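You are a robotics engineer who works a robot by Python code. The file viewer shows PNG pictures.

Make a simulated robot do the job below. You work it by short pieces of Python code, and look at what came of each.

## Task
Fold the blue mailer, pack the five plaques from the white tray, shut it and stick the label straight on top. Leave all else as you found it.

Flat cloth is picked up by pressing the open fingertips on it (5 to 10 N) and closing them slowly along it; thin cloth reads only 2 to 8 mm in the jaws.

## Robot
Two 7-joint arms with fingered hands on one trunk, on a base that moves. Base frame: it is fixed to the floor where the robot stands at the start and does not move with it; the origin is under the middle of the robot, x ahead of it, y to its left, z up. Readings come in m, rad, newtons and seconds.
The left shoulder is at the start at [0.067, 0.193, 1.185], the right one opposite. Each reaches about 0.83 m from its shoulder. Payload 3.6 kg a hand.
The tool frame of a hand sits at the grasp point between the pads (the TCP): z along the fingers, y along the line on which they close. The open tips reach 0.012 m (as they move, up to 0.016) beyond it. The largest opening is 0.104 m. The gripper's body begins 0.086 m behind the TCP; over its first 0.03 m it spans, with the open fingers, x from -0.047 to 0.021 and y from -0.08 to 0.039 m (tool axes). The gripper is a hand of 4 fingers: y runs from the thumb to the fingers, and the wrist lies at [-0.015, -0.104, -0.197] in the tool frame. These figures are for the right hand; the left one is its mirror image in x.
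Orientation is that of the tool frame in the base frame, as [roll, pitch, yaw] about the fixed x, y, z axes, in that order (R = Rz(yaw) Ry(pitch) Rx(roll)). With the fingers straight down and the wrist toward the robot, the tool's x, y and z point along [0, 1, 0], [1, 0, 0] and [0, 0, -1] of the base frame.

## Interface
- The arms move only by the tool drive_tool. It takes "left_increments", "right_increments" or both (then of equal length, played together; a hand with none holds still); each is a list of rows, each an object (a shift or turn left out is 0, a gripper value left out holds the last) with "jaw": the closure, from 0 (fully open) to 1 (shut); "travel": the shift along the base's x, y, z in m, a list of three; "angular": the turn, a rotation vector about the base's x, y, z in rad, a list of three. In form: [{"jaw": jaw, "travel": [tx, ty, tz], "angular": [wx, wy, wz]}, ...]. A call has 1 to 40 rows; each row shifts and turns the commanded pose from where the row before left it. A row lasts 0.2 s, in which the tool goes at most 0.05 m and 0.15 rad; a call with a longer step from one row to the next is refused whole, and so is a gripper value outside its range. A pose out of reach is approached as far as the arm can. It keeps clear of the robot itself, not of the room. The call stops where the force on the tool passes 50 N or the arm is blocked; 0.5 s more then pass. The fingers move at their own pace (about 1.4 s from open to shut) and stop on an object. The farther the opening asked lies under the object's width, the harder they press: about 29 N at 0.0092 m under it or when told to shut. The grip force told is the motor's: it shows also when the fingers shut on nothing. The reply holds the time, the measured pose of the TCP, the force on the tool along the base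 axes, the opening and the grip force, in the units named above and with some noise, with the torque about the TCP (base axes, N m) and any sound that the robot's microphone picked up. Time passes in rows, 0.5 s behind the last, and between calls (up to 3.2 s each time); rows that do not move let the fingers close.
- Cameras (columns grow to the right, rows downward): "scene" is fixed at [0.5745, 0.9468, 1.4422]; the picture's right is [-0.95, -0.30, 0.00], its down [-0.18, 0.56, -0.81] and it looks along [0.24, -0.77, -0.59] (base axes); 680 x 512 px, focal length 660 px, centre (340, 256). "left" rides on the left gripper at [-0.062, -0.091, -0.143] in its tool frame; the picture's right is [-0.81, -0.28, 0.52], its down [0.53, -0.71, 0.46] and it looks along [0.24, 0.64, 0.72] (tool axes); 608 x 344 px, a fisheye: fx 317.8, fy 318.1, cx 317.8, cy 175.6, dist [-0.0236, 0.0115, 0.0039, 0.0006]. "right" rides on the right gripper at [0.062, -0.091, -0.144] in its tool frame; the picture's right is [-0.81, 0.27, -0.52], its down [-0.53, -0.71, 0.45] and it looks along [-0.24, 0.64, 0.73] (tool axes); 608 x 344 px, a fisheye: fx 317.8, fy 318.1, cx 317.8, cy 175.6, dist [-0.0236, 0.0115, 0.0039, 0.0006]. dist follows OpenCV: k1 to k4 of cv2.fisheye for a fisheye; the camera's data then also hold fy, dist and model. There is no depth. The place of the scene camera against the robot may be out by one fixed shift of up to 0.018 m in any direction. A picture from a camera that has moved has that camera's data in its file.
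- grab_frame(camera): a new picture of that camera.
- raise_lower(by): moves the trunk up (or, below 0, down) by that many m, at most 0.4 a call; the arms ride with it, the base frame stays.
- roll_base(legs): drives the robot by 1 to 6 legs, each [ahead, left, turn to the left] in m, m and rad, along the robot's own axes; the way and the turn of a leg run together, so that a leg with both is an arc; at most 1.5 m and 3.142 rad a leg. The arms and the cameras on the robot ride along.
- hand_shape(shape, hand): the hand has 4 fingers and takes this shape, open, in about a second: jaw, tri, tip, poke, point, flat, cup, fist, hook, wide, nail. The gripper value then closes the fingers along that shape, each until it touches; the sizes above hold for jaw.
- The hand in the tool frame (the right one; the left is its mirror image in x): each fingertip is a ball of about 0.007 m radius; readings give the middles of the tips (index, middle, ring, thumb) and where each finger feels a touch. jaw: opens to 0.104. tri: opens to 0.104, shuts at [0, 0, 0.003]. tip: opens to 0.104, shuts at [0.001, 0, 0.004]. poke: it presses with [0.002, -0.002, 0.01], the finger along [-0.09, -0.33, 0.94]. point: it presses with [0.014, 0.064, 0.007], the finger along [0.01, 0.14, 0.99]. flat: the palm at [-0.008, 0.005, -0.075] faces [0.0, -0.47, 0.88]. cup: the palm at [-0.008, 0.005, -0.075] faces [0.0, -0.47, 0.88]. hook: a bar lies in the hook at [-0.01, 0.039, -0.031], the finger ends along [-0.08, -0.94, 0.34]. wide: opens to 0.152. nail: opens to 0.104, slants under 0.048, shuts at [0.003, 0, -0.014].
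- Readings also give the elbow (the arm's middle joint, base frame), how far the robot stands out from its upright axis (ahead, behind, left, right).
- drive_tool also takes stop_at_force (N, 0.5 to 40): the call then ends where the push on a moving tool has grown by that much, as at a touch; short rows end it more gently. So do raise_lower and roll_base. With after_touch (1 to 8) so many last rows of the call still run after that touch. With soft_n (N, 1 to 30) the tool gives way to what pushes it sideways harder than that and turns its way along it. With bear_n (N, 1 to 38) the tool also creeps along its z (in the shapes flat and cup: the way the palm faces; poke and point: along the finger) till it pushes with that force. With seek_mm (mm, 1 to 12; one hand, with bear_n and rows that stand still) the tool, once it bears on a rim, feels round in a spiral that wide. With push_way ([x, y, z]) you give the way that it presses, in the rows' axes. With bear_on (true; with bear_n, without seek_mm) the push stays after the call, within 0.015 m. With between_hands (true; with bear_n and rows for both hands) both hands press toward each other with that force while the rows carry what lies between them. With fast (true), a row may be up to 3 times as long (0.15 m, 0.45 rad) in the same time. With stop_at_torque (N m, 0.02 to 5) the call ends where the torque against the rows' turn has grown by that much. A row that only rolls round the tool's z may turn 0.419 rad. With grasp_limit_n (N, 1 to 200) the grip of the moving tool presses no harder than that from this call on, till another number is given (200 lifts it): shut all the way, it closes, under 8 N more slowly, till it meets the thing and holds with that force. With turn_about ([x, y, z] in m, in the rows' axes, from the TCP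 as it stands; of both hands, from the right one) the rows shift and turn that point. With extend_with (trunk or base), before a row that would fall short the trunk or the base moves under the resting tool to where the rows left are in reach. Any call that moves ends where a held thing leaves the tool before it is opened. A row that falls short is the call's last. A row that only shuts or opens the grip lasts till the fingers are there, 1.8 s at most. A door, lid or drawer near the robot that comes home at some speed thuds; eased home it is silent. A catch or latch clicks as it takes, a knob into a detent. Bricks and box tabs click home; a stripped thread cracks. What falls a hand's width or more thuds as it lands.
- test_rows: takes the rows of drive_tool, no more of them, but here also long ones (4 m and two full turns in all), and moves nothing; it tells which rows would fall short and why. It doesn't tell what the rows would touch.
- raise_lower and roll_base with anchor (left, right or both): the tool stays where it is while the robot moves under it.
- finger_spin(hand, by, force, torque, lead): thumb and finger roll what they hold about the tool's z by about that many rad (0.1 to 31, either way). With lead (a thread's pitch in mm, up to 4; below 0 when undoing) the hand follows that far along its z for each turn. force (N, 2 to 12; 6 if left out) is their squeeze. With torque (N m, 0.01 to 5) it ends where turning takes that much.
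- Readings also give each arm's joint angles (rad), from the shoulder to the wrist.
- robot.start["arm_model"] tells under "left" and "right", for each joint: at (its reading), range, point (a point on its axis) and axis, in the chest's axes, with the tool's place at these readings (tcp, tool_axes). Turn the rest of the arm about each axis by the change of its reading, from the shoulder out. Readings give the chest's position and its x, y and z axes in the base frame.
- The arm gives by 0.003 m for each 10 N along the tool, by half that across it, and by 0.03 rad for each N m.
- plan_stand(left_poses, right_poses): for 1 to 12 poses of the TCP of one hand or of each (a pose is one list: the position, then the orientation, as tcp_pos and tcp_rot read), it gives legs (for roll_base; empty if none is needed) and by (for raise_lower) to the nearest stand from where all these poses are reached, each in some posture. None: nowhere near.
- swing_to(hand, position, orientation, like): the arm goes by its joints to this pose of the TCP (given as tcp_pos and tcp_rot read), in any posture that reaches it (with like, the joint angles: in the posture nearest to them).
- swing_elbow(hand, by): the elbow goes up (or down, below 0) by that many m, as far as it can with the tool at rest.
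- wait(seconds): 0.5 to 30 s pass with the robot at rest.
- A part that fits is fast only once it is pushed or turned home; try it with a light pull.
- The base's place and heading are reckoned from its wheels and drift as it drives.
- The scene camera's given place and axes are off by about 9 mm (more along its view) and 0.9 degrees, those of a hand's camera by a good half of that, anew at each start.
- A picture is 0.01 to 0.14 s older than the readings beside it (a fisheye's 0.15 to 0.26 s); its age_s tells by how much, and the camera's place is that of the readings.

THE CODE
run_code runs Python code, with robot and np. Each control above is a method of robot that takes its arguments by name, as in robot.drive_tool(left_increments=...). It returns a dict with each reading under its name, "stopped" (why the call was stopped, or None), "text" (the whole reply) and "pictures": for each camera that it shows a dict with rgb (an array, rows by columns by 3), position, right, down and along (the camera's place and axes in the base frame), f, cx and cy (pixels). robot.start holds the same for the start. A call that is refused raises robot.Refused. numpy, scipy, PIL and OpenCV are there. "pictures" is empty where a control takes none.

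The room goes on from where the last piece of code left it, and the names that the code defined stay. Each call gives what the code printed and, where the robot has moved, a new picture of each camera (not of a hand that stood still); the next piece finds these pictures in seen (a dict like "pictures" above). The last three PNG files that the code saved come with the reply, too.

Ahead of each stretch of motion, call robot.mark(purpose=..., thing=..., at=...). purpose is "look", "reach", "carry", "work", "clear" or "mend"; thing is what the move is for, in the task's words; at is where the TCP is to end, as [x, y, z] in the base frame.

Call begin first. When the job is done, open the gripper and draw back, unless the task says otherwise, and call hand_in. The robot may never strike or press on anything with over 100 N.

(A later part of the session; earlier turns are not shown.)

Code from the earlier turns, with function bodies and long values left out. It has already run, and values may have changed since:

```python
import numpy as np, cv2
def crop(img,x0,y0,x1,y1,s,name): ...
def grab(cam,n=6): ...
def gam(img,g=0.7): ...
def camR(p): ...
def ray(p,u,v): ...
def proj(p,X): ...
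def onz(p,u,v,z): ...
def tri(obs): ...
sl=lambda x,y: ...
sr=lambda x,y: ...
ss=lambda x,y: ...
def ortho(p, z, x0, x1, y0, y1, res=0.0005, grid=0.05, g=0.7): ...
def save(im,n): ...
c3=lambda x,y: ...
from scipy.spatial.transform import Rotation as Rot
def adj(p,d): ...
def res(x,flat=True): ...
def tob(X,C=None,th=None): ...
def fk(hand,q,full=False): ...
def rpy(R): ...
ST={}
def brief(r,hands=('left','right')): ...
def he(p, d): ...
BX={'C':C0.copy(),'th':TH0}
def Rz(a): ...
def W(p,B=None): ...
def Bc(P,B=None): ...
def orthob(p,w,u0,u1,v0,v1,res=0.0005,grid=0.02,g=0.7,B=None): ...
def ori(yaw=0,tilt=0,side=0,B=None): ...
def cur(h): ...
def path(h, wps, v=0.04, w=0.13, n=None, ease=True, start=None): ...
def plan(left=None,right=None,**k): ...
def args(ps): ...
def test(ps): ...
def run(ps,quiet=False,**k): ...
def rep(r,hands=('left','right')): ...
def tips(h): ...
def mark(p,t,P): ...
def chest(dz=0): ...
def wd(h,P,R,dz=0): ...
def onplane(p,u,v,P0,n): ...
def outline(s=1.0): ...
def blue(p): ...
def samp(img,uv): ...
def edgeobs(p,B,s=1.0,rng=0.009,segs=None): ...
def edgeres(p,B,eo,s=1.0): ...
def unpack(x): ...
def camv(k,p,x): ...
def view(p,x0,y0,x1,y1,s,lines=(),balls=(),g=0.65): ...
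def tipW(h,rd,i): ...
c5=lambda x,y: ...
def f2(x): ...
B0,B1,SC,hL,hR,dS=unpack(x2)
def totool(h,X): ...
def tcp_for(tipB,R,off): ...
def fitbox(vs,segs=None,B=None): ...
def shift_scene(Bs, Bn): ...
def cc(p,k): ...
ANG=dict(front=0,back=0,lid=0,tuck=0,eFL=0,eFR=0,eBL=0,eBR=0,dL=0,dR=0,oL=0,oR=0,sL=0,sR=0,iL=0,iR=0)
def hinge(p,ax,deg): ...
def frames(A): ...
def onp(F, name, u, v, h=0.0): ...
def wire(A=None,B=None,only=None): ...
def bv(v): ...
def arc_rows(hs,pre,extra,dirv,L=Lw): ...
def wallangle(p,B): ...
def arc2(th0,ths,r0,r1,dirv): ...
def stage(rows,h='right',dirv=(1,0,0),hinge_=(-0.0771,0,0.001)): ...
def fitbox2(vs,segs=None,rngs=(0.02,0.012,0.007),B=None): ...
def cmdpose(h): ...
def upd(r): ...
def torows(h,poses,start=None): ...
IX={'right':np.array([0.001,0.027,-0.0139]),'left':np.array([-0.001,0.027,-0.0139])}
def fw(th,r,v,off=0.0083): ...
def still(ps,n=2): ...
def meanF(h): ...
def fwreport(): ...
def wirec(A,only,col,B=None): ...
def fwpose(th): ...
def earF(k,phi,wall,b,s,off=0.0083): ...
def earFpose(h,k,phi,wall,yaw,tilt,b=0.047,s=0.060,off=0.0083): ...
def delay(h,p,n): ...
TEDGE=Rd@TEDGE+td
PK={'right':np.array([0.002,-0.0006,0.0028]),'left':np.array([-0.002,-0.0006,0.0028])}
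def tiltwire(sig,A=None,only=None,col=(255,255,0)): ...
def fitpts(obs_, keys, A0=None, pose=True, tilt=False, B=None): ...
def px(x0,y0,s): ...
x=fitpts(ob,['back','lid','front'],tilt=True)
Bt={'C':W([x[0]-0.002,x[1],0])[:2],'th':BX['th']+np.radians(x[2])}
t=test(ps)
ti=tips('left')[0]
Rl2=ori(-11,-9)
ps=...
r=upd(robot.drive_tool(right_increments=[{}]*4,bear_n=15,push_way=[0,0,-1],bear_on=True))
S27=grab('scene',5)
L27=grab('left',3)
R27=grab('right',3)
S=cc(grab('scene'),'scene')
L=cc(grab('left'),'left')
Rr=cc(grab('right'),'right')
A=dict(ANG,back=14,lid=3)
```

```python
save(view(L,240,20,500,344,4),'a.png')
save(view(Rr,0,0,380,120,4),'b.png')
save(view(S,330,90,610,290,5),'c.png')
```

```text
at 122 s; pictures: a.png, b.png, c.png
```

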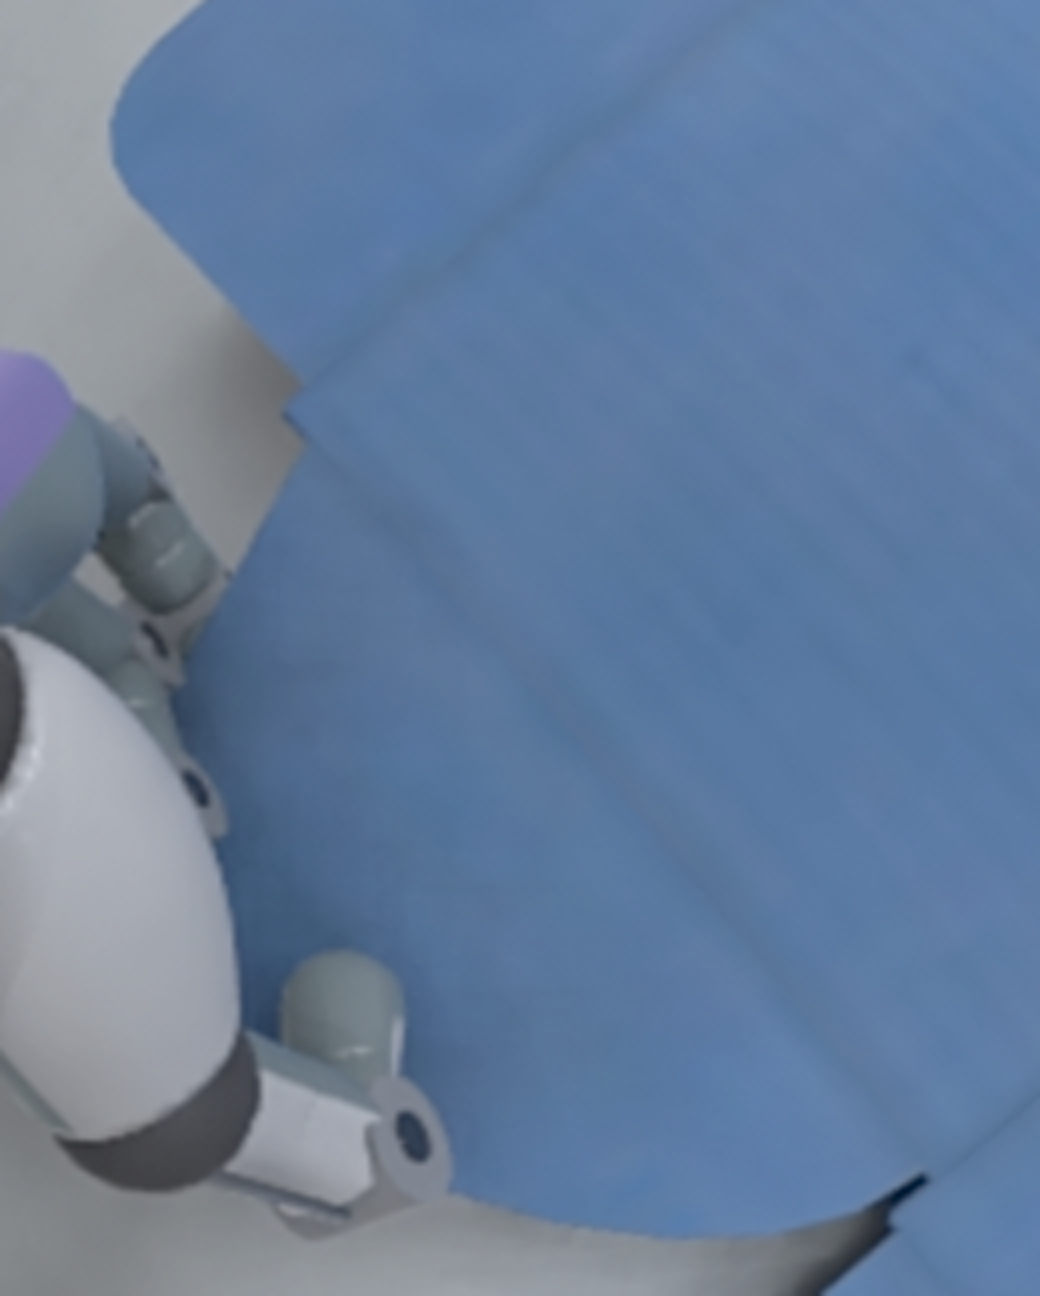

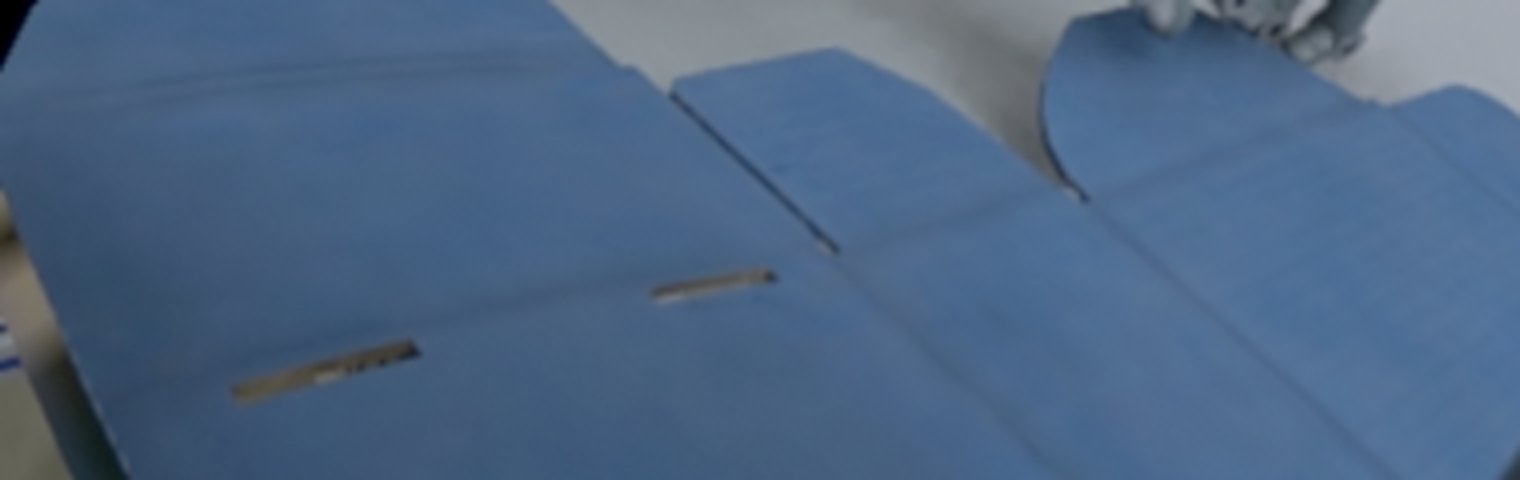

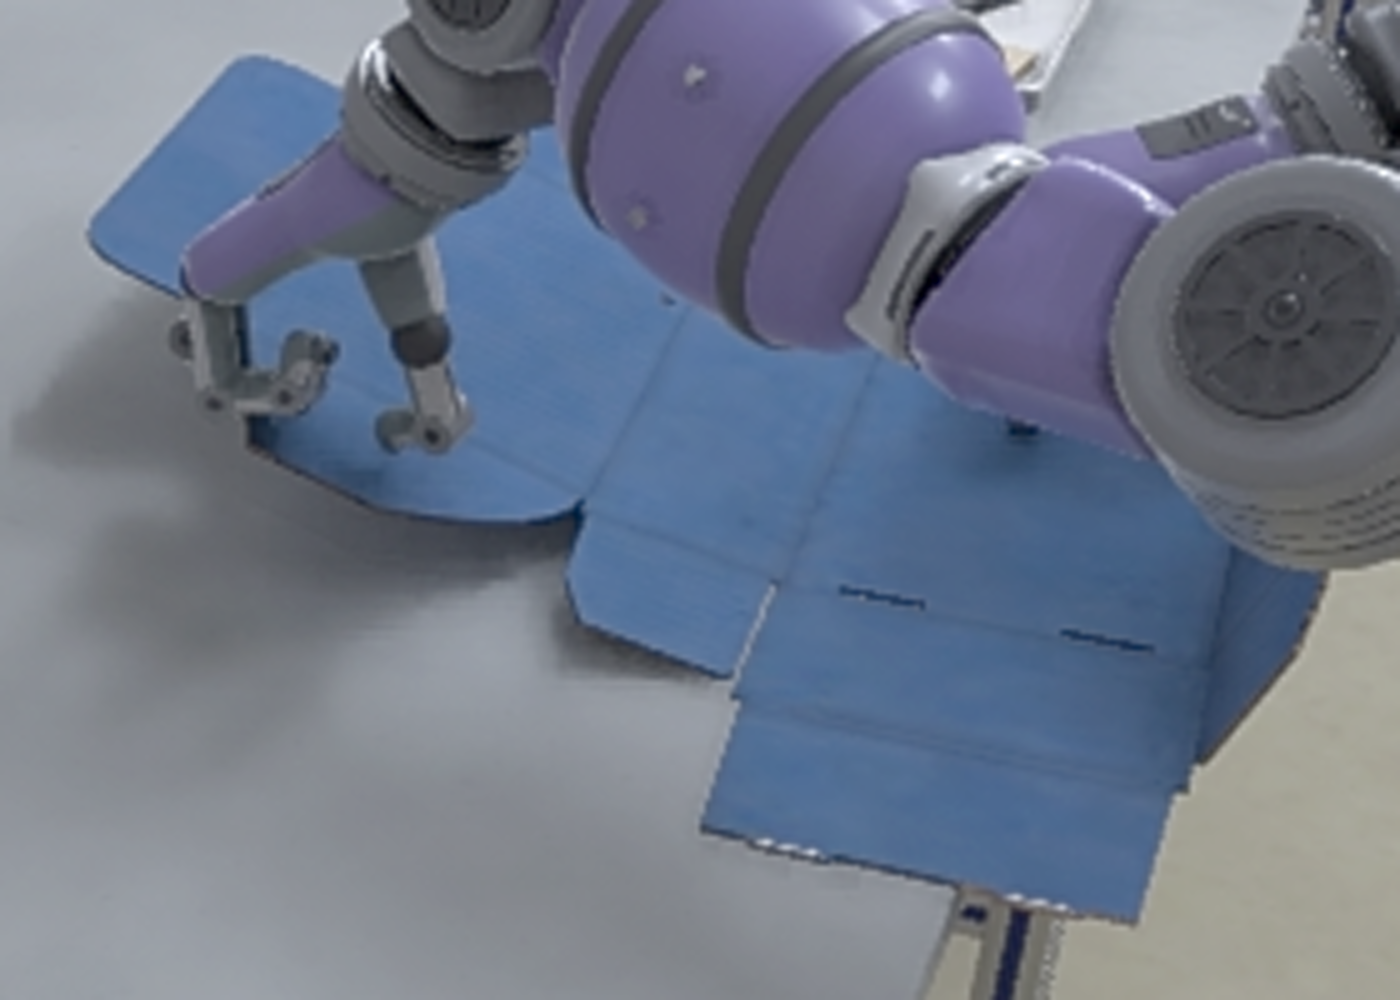

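```python
a=px(240,20,4);b=px(0,0,4);c=px(330,90,5)
ob=[(L,'lid',(0.3095,0.111),a(284,415)),(L,'lid',(0.302,0.111),a(305,446)),(L,'lid',(0.1588,0.111),a(927,1178)),
(Rr,'lid',(0.1588,0.111),b(1087,200)),(Rr,'back',(0.079,0.1175),b(838,252)),(Rr,'oL',(0.0785,0.2005),b(637,67)),(Rr,'base',(0.041,0.114),b(713,285)),(Rr,'base',(-0.041,0.114),b(327,372)),(Rr,'lid',(0.3095,0.111),b(1375,101)),
(S,'iL',(0.0715,0.283),c(702,828)),(S,'iL',(-0.0715,0.283),c(1139,921)),(S,'oL',(0.0785,0.2005),c(733,696)),(S,'oL',(-0.0785,0.2005),c(1189,791)),(S,'base',(0.041,0.114),c(882,597)),(S,'base',(-0.041,0.114),c(1107,641)),(S,'dL',(0.278,0.18),c(248,447))]
x=fitpts(ob,['back','lid','dL'],dict(ANG,back=14,lid=3))
def setbx(x):
    global BX
    C=W([x[0],x[1],0])[:2]; BX={'C':C,'th':BX['th']+np.radians(x[2])}; print(BX, np.degrees(BX['th']))
setbx(x); ANG.update(back=x[4],lid=x[5],dL=x[6])
print(tips('left'),tips('right'),Bc(TEDGE))
F=frames(ANG); 
for i in range(4):
    t=np.r_[tips('left')[i],1]; print((np.linalg.inv(F['dL'])@t)[:3]/[SC,SC,1])
```

```text
du dv [-0.006  -0.0001] yaw -0.56 tilt 0.00 {'back': 12.1, 'lid': 3.1, 'dL': 3.2} res [-1.2, -1.5, 0.6, -1.2, -1.0, -0.8, -0.6, -0.8, -1.2, 1.6, -2.5, 0.2, -0.3, 1.7, -0.6, 2.2, -2.9, 1.0, -0.6, 0.4, -0.9, 1.0, -0.3, 0.7, -0.7, 0.6, -0.1, 0.8, -0.0, 0.8, -0.6, -0.2]
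{'C': array([ 0.5357, -0.25  ]), 'th': np.float64(-0.07664516325976126)} -4.391444374875479
[[0.2744 0.1437 0.0439]
 [0.2502 0.1584 0.082 ]
 [0.2515 0.174  0.091 ]
 [0.2207 0.1537 0.0547]] [[ 0.0121 -0.0333  0.0082]
 [ 0.     -0.0497  0.0557]
 [ 0.0006 -0.066   0.0619]
 [-0.0027 -0.0343  0.0503]] [-0.0298  0.0143  0.    ]
[ 0.2804  0.1441 -0.007 ]
[0.267  0.1612 0.0352]
[0.2707 0.1773 0.0426]
[0.2312 0.1554 0.0169]
at 122 s; pictures: none, as the robot has not moved
```

```python
IXo={'left':np.array([-0.002,0.0355,0.003]),'right':np.array([0.002,0.0355,0.003])}
def lidF(th):
    lam=np.interp(th,[12,28,60,110],[3.1,8,8,6]); return frames(dict(ANG,back=th,lid=lam,dL=np.interp(th,[12,28,110],[3.2,4,3])))
def lp_tip(th,yaw,tilt,u,off,jaw,v=0.1441):
    R=ori(yaw,tilt); return (tcp_for(onp(lidF(th),'dL',u,v,-0.0074),R,off),R,jaw)
def lp_edge(th,yaw,tilt,z,jaw):
    R=ori(yaw,tilt); return (tcp_for(onp(lidF(th),'dL',0.2895,0.1441,-0.0008),R,np.array([-0.002,0.0285,z])),R,jaw)
ixn=np.array(ST['left_fingertips'][0])
P,R=cur('left'); print('edge in tool now',R.T@(W(onp(frames(ANG),'dL',0.2895,0.1441,-0.0008))-P))
wA=[lp_tip(21,-9,-1,0.2804,ixn,0.62),lp_tip(30,-6,6,0.2804,ixn,0.62),lp_tip(40,-4,13,0.2806,ixn,0.62),lp_tip(50,-2,18,0.281,ixn,0.62)]
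wB=[lp_edge(58,0,16,-0.021,0.44),lp_edge(68,0,11,-0.018,0.44),lp_edge(80,-5,3,-0.016,0.44),lp_tip(90,-14,-4,0.272,IXo['left'],0.44),lp_tip(100,-26,-12,0.271,IXo['left'],0.44),lp_tip(110,-38,-18,0.270,IXo['left'],0.44)]
for (P,R,j),th in zip(wA+wB,[21,30,40,50,58,68,80,90,100,110]):
    print(th,Bc(P),round(wd('left',P,R),3),R.T@(W(onp(lidF(th),'dL',0.2895,0.1441,-0.0008))-P))
ps=plan(left=wA+wB,v=0.016,w=0.1); test(ps)
```

```text
edge in tool now [-0.0002  0.0332 -0.0234]
21 [0.2352 0.1492 0.067 ] 0.471 [-0.0007  0.0328 -0.0234]
30 [0.2194 0.1476 0.0956] 0.428 [-0.0012  0.0321 -0.0237]
40 [0.1998 0.1465 0.1202] 0.386 [-0.0015  0.0314 -0.0238]
50 [0.1755 0.1456 0.1418] 0.348 [-0.0016  0.0302 -0.0238]
58 [0.1499 0.1453 0.1607] 0.322 [-0.002   0.0285 -0.021 ]
68 [0.1137 0.1453 0.179 ] 0.295 [-0.002   0.0285 -0.018 ]
80 [0.0689 0.1477 0.1929] 0.271 [-0.002   0.0285 -0.016 ]
90 [0.0355 0.1542 0.1996] 0.264 [-0.0044  0.0261 -0.0129]
100 [0.007  0.1604 0.1994] 0.27 [-0.0074  0.0222 -0.0103]
110 [-0.0187  0.1655  0.1925] 0.272 [-0.0112  0.0204 -0.0074]
{'left': 24} every row is in reach
left fingertips at the last pose, as now bent (base frame): [[0.551, -0.104, 0.98], [0.544, -0.084, 1.02], [0.554, -0.072, 1.029], [0.513, -0.069, 0.997]]
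at 122 s; pictures: scene
```

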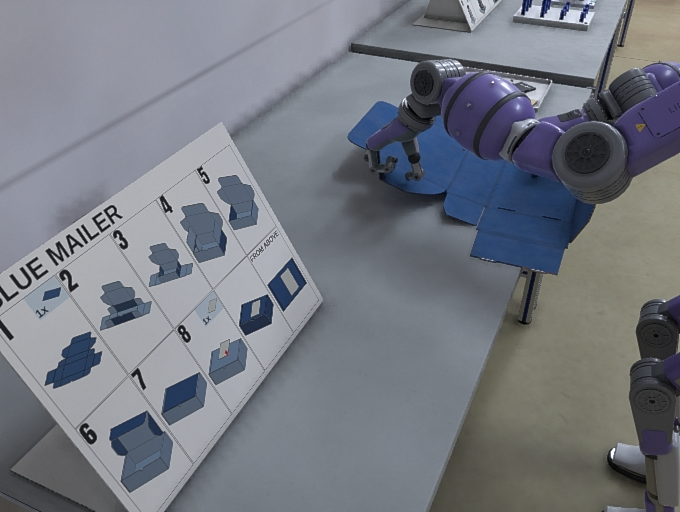

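```python
mark('work','blue mailer: back wall',wB[-1][0])
ps=still(plan(left=wA+wB[:2],v=0.014,w=0.09),2)
r=run(ps); print(meanF('left'),meanF('right'))
S=cc(grab('scene'),'scene'); L=cc(grab('left'),'left'); Rr=cc(grab('right'),'right')
A=dict(ANG,back=68,lid=8,dL=3.5)
save(view(S,300,20,680,300,3,wire(A)),'a.png')
save(view(L,0,0,608,344,2,wire(A)),'b.png')
save(view(Rr,0,0,608,344,2,wire(A)),'c.png')
```

```text
t 126.1 stopped: None
  left box [0.1126 0.1453 0.1786] F [ 1.5  0.  -0.2] M [-0.    0.05 -0.01] w 0.0581 gf 0.0
    tips [[0.1454, 0.1452, 0.1913], [0.0996, 0.1545, 0.2237], [0.095, 0.1701, 0.2316], [0.075, 0.1445, 0.1789]]
  * left_mean force [0.79, 0.51, -0.07]
  * left_touch [[0.0004, 0.0295, -0.009], None, None, None]
  * right_mean force [-4.0, -2.97, 16.02]
  * right_still pressing with 15
  * right_touch [[0.0051, 0.0048, 0.0103], None, None, None]
  * left joints allow a turn about the tool's z of [4.189, -0.349]
[ 0.7486  0.569  -0.07  ] [-3.7608 -3.2676 16.02  ]
at 126 s; pictures: scene, left, a.png, b.png, c.png
```

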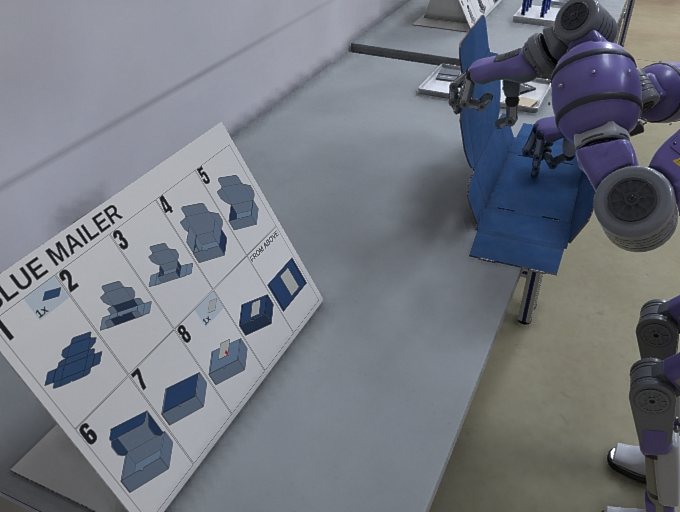

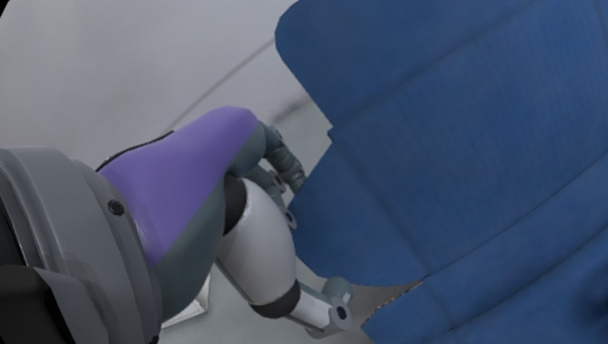

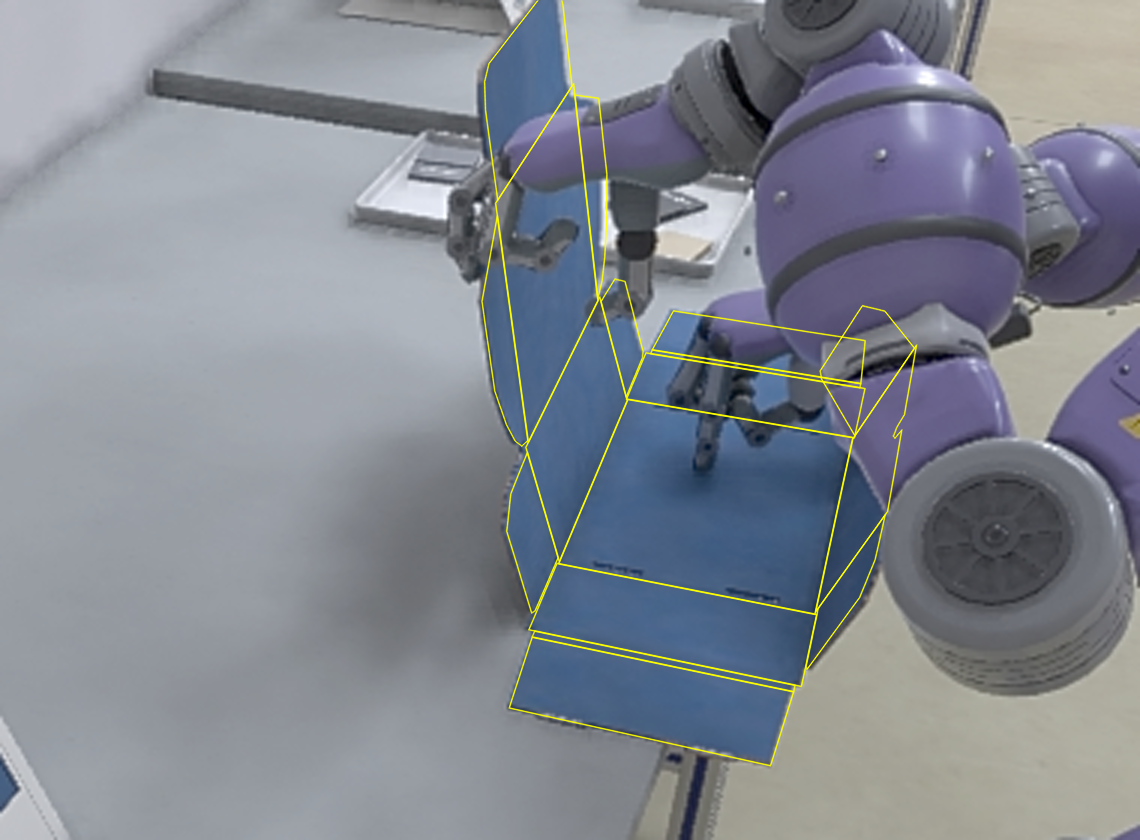

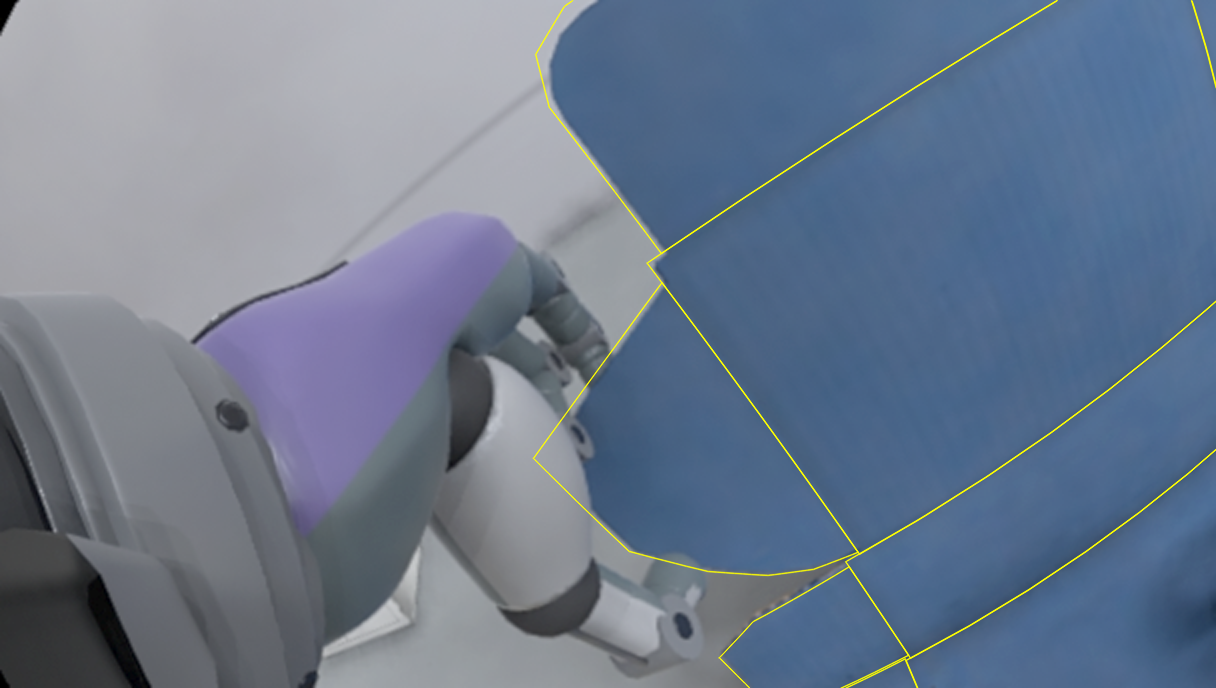

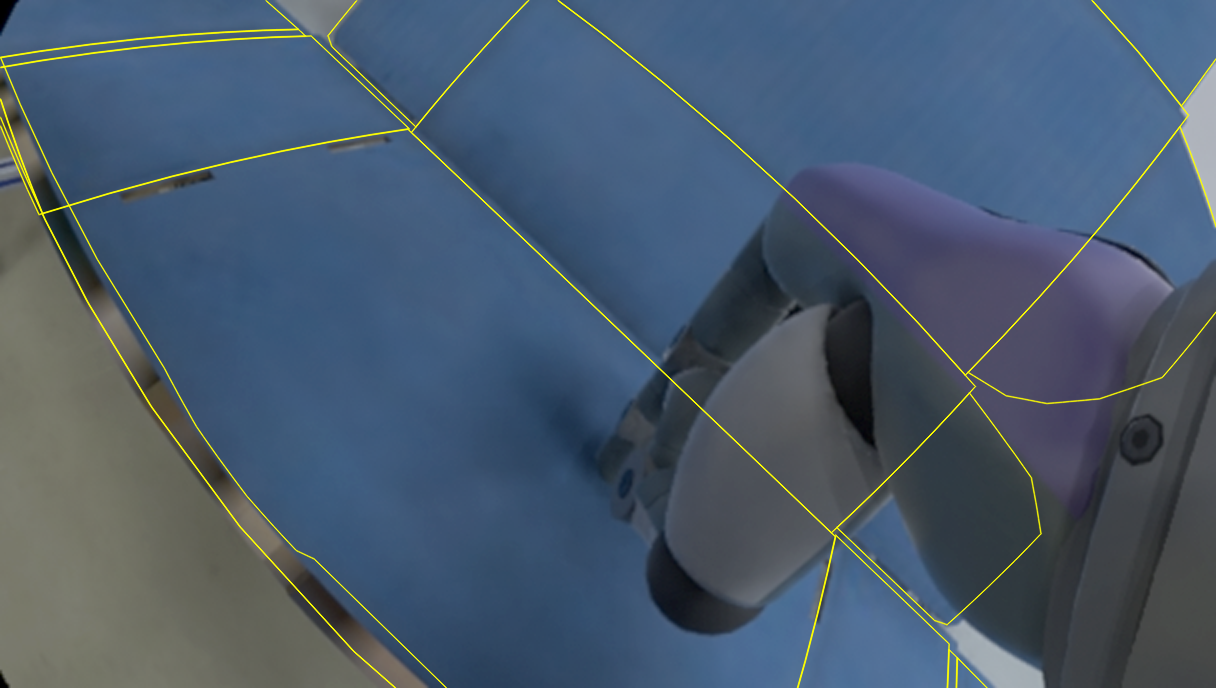

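```python
c=px(300,20,3); nv=bv([0,1,0])
for nm,(x,y),vs in [('pip',(668,402),(-0.045,-0.06)),('knuckle',(698,322),(-0.035,-0.06)),('back',(712,300),(-0.035,-0.06)),('top',(760,290),(-0.035,-0.06))]:
    for v in vs:
        X=Bc(onplane(S,*c(x,y),W([0,v,0]),nv)); print(nm,X,np.degrees(np.arctan2(X[2],X[0]-0.0771)).round(1))
P,R=cur('right'); print(Bc(P+R@np.array([-0.03,0.041,-0.04])),Bc(P+R@np.array([-0.03,0.041,-0.08])))
save(view(S,490,80,630,200,7),'a.png')
```

```text
pip [ 0.0431 -0.045   0.0406] 129.9
pip [ 0.0444 -0.06    0.0332] 134.6
knuckle [ 0.0326 -0.035   0.1045] 113.1
knuckle [ 0.0345 -0.06    0.0933] 114.5
back [ 0.0266 -0.035   0.1207] 112.7
back [ 0.0284 -0.06    0.1099] 113.9
top [-0.0011 -0.035   0.1321] 120.6
top [ 0.0001 -0.06    0.1215] 122.4
[ 0.0489 -0.054   0.0608] [ 0.0386 -0.0577  0.0993]
at 126 s; pictures: a.png
```

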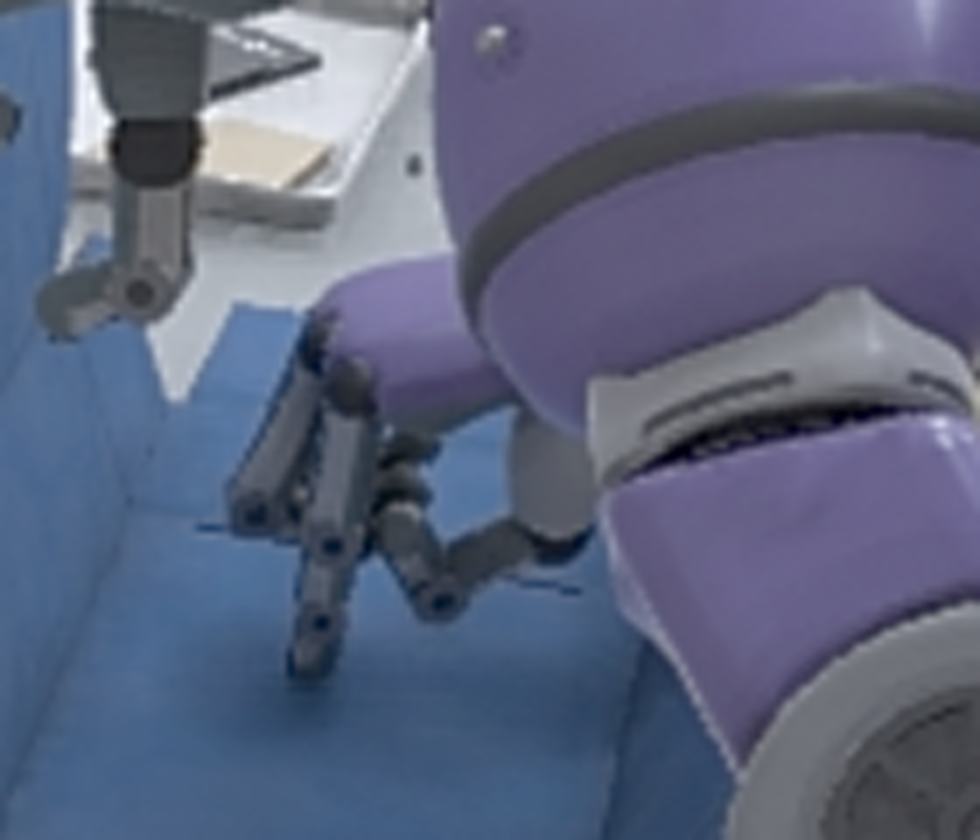

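```python
ix=np.array(ST['left_fingertips'][0]); print(ST['left_fingertips'])
P,R=cur('left'); t=np.linalg.inv(lidF(68)['dL'])@np.r_[tips('left')[0],1]; print(t[:3]/[SC,SC,1])
wB=[lp_tip(79,-5,4,0.279,ix,0.44),lp_tip(90,-14,-4,0.277,ix,0.44),lp_tip(100,-26,-12,0.275,ix,0.44),lp_tip(110,-38,-18,0.273,ix,0.44)]
wC=[lp_tip(100,-36,-12,0.272,ix,0.44,v=0.150),lp_tip(86,-34,-3,0.271,ix,0.44,v=0.160),lp_tip(72,-32,5,0.270,ix,0.44,v=0.172),lp_tip(62,-32,10,0.268,ix,0.44,v=0.200)]
R=ori(-35,18); wD=[(tcp_for([0.150,0.222,0.105],R,ix),R,0.33)]
for (P,R,j) in wB+wC+wD: print(Bc(P),round(wd('left',P,R),3))
p1=path('left',wB,v=0.018,w=0.1); p2=path('left',wC+wD,v=0.028,w=0.1,start=wB[-1][:2])
ps={'left':p1+[p1[-1]]+p2}; test(ps)
```

```text
[[-0.0002, 0.0346, -0.0061], [0.0091, -0.0041, -0.0468], [0.0247, -0.007, -0.0554], [-0.0008, -0.0369, -0.0076]]
[ 0.2808  0.1454 -0.0097]
[0.0718 0.1469 0.1906] 0.271
[0.0347 0.1523 0.1954] 0.263
[0.0042 0.1593 0.1941] 0.268
[-0.0226  0.1653  0.1862] 0.268
[0.0079 0.1703 0.1912] 0.278
[0.0527 0.1792 0.1889] 0.296
[0.0971 0.1896 0.1767] 0.32
[0.1261 0.2169 0.1616] 0.346
[0.1247 0.24   0.0885] 0.374
{'left': 22} every row is in reach
left fingertips at the last pose, as now bent (base frame): [[0.704, -0.04, 0.887], [0.671, -0.001, 0.914], [0.677, 0.014, 0.921], [0.651, 0.004, 0.866]]
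at 126 s; pictures: scene
```

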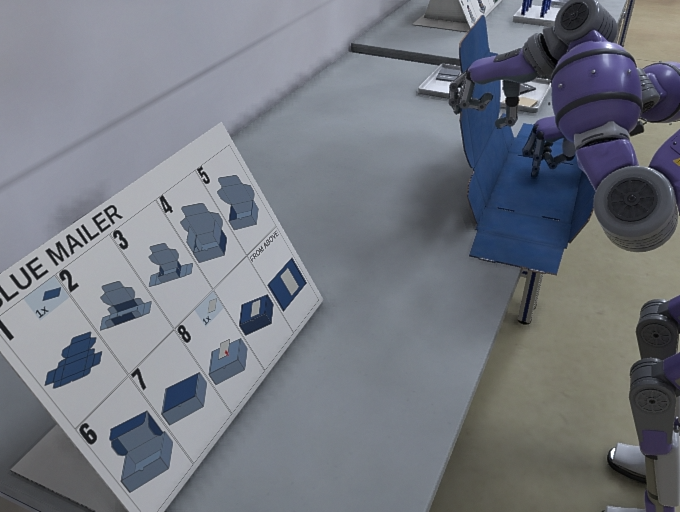

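```python
mark('work','blue mailer: back wall',wB[-1][0])
r=run(still({'left':p1},2)); print(meanF('left'),meanF('right'))
S=cc(grab('scene'),'scene'); L=cc(grab('left'),'left'); Rr=cc(grab('right'),'right')
A=dict(ANG,back=110,lid=6,dL=3)
save(view(S,300,20,680,300,3,wire(A)),'a.png')
save(view(Rr,0,0,608,344,2,wire(A)),'c.png')
```

```text
t 129.2 stopped: None
  left box [-0.021   0.1651  0.1875] F [1.3 0.6 0.9] M [-0.01  0.02  0.  ] w 0.0582 gf 0.0
    tips [[0.0079, 0.1421, 0.1829], [-0.007, 0.1656, 0.2333], [0.0025, 0.1779, 0.2424], [-0.0472, 0.1846, 0.2062]]
  * left_mean force [0.87, 0.0, -0.06]
  * left_touch [[-0.0023, 0.0356, 0.0027], None, None, None]
  * right_mean force [1.89, -0.94, 14.83]
  * right_still pressing with 15
  * right_touch [[0.0053, 0.0016, 0.0101], None, None, None]
  * left joints allow a turn about the tool's z of [3.665, -2.618]
[ 0.8674  0.0666 -0.06  ] [ 1.9564 -0.7925 14.83  ]
at 129 s; pictures: scene, left, a.png, c.png
```

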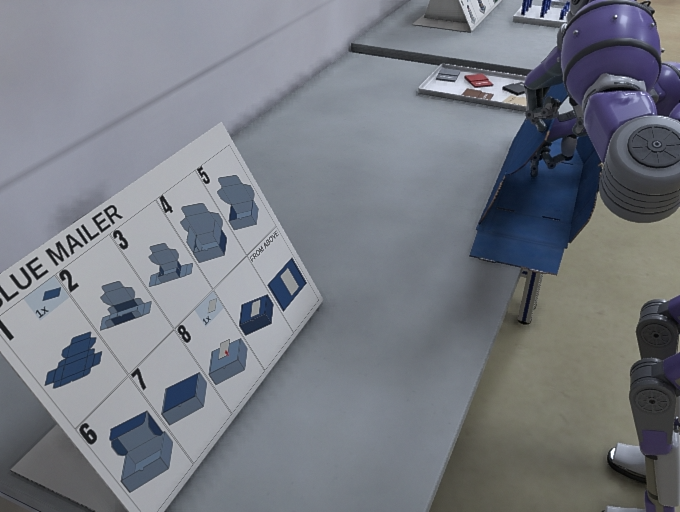

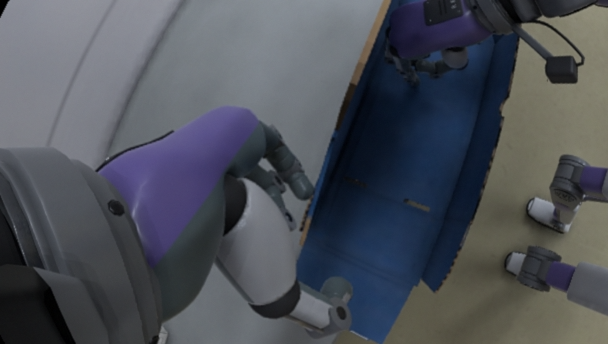

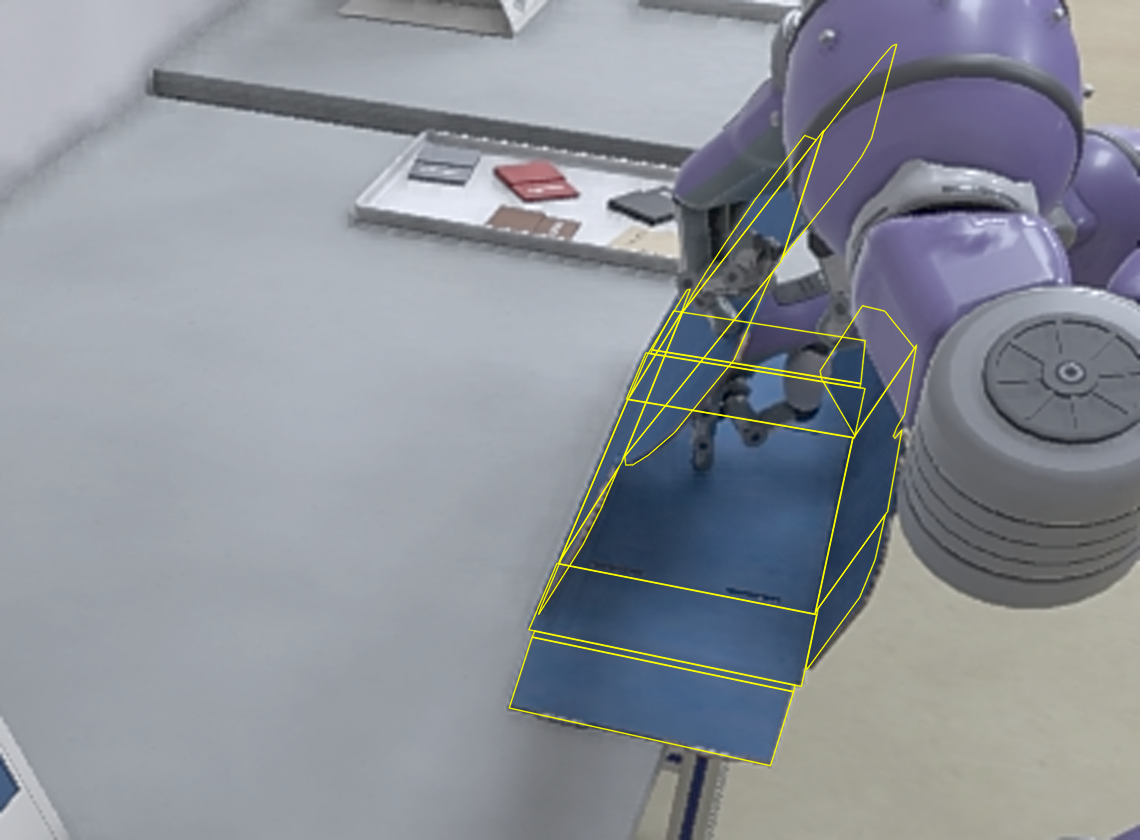

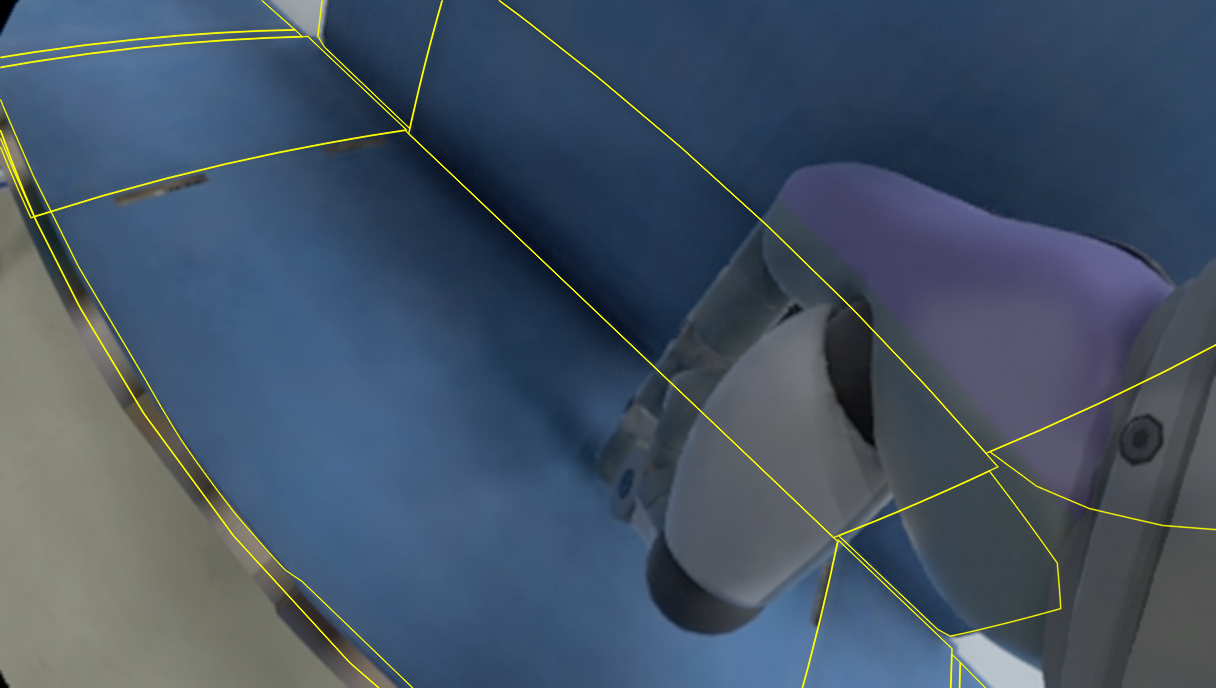

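```python
S_tray=S
mark('clear','blue mailer: back wall',wD[-1][0])
r=run(still(plan(left=wC+wD,v=0.028,w=0.1),1))
S=cc(grab('scene'),'scene'); L=cc(grab('left'),'left'); Rr=cc(grab('right'),'right')
A=dict(ANG,back=55,lid=0,dL=0)
save(view(S,300,20,680,300,3,wire(A)),'a.png')
save(view(L,0,0,608,344,2,wire(A)),'b.png')
save(view(Rr,0,0,608,344,2,wire(A)),'c.png'); print(ST['left_fingertips'])
```

```text
t 131.9 stopped: None
  left box [0.1231 0.2392 0.0875] F [-0.3  1.1 -0.1] M [-0.01 -0.    0.  ] w 0.0701 gf 0.0
    tips [[0.156, 0.2159, 0.099], [0.1134, 0.2574, 0.1307], [0.118, 0.2733, 0.1379], [0.0906, 0.2616, 0.0725]]
  * right_still pressing with 15
  * right_touch [[0.0067, -0.0066, 0.0079], None, None, None]
  * left joints allow a turn about the tool's z of [0.0, -2.618]
[[0.0, 0.0419, 0.0016], [0.0091, -0.0041, -0.0468], [0.0247, -0.007, -0.0554], [-0.0005, -0.0422, 0.002]]
at 132 s; pictures: scene, left, a.png, b.png, c.png
```

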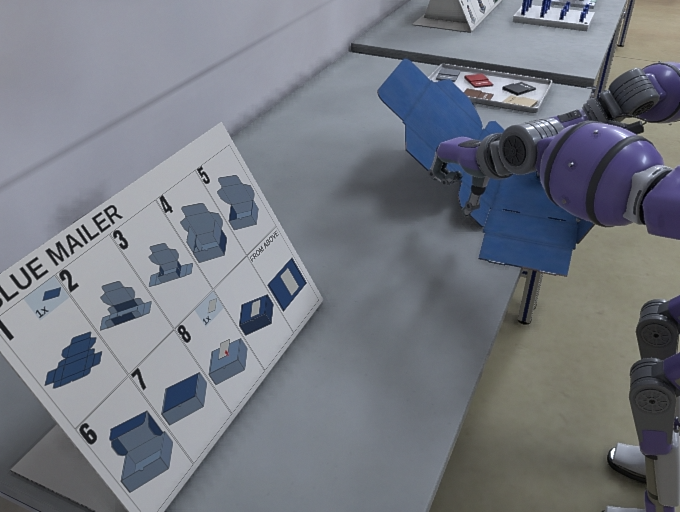

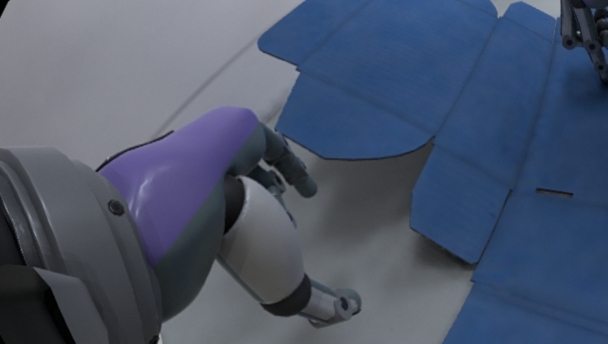

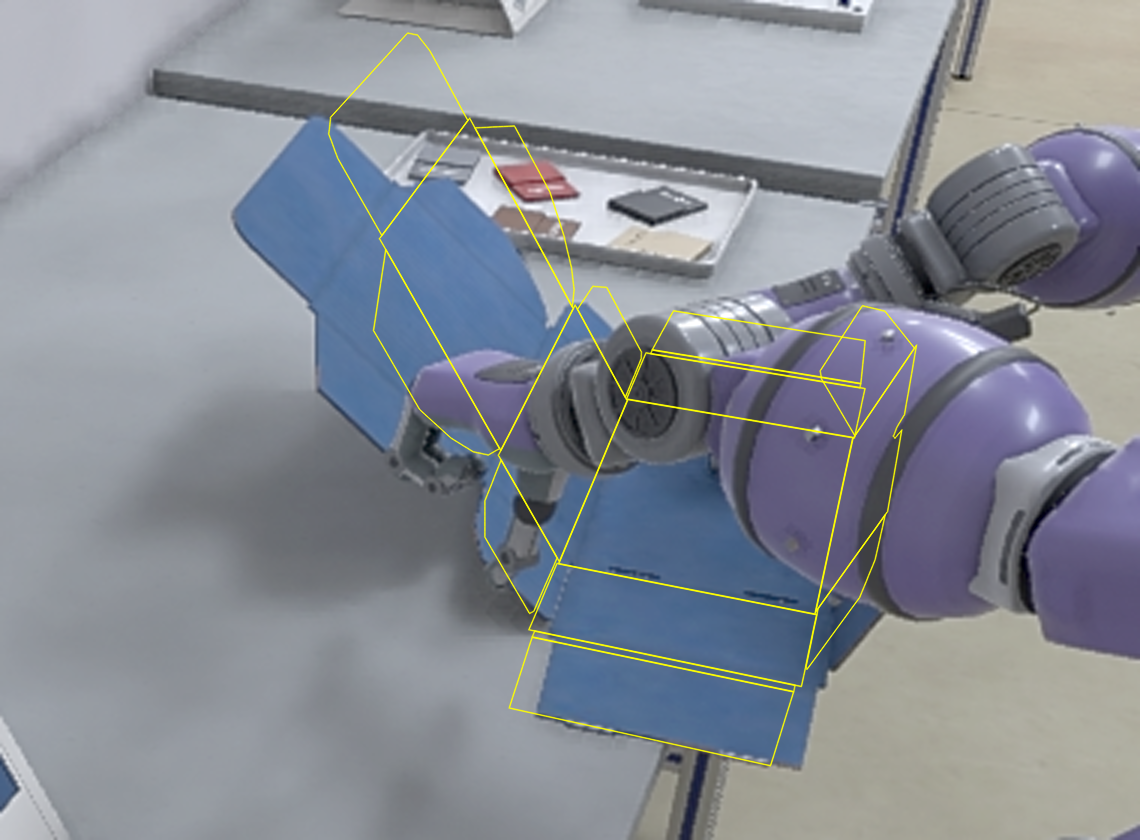

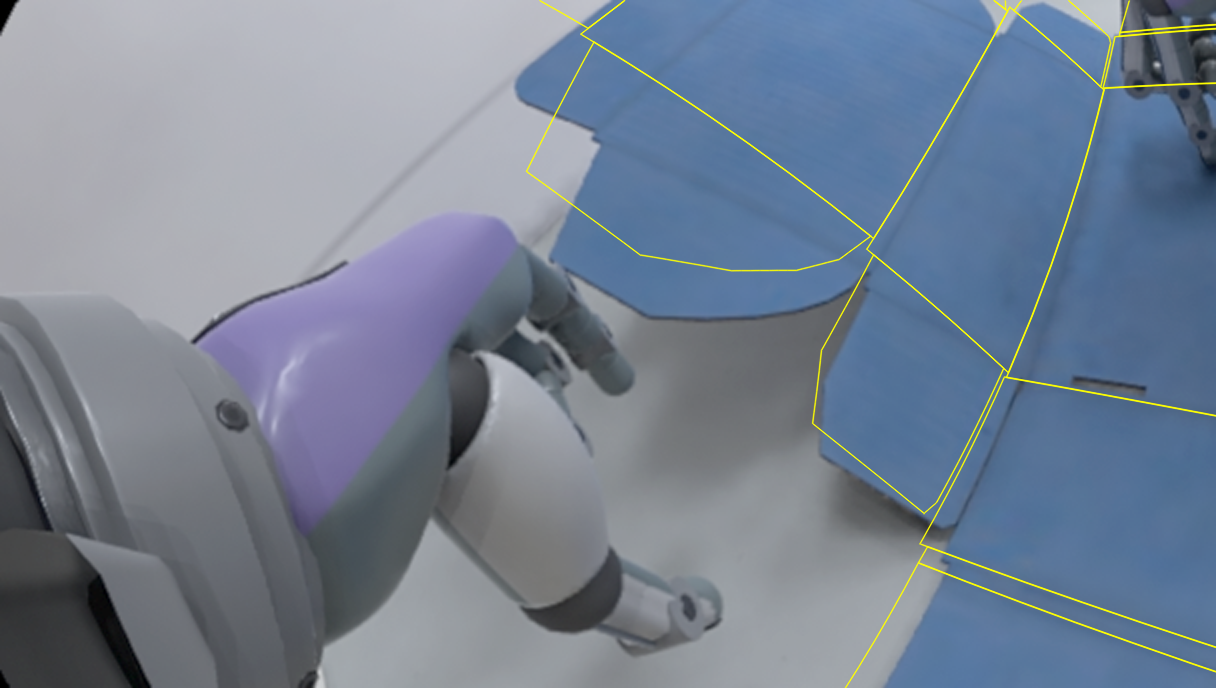

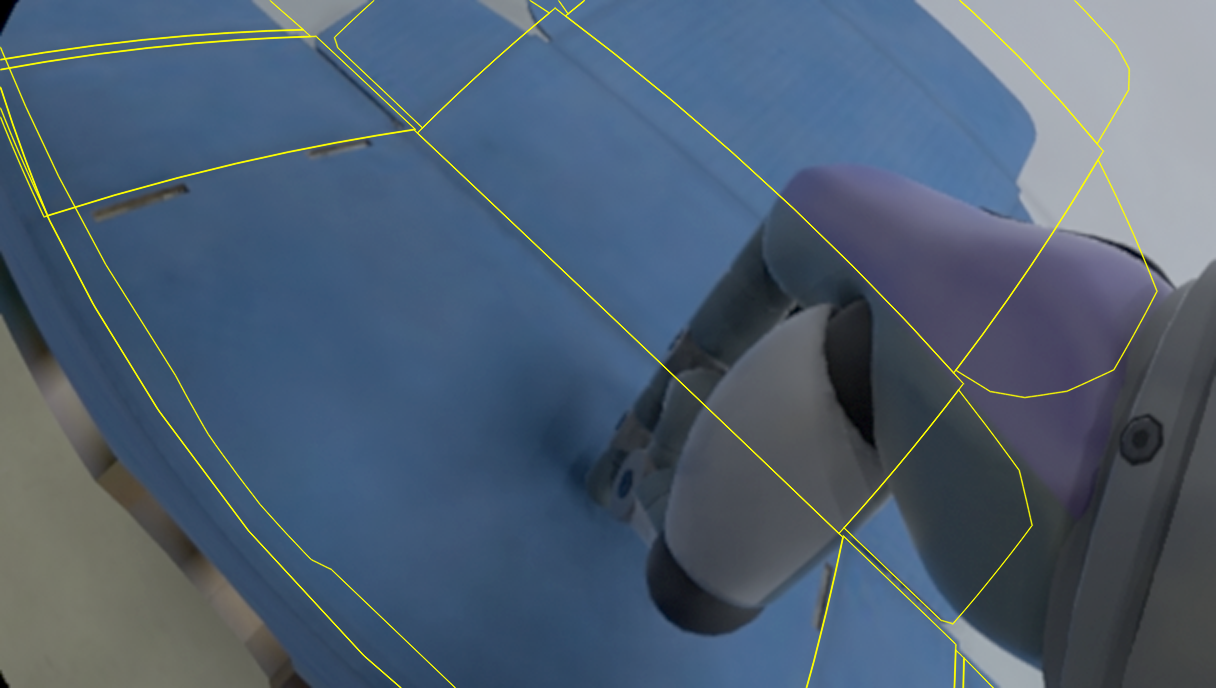

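```python
P,R=cur('right'); print(Bc(P),tips('right'),ST['right_force'],ST['right_fingertips'],ST['chest position'],ST['right_joint angles'],Bc(ST['right_elbow']),Bc(ST['left_elbow']),ST['left_joint angles'])
print(Rot.from_matrix(ori(18,15).T@R).as_rotvec(degrees=True))
save(view(L,240,0,608,344,3),'a.png')
save(view(Rr,0,0,330,344,3),'b.png')
save(view(S,360,50,620,290,5),'c.png')
```

```text
[ 0.012  -0.0327  0.0093] [[ 0.0023 -0.0323  0.0082]
 [-0.0009 -0.0471  0.0542]
 [-0.0003 -0.0634  0.0604]
 [-0.0037 -0.0317  0.0488]] [-2.7, 0.6, 15.0] [[0.0035, -0.009, -0.0014], [-0.0093, -0.0041, -0.0478], [-0.0249, -0.0069, -0.0551], [0.0062, -0.0033, -0.0419]] [0.2001, -0.1987, 1.1949] [0.539, 0.599, -0.852, 2.234, -0.127, -1.054, 0.747] [-0.3    -0.3275  0.1351] [-0.2407  0.4955  0.282 ] [0.686, 1.18, -0.529, 2.0, 1.052, -0.524, 0.063]
[-0.6739  0.4686 -0.6254]
at 132 s; pictures: a.png, b.png, c.png
```

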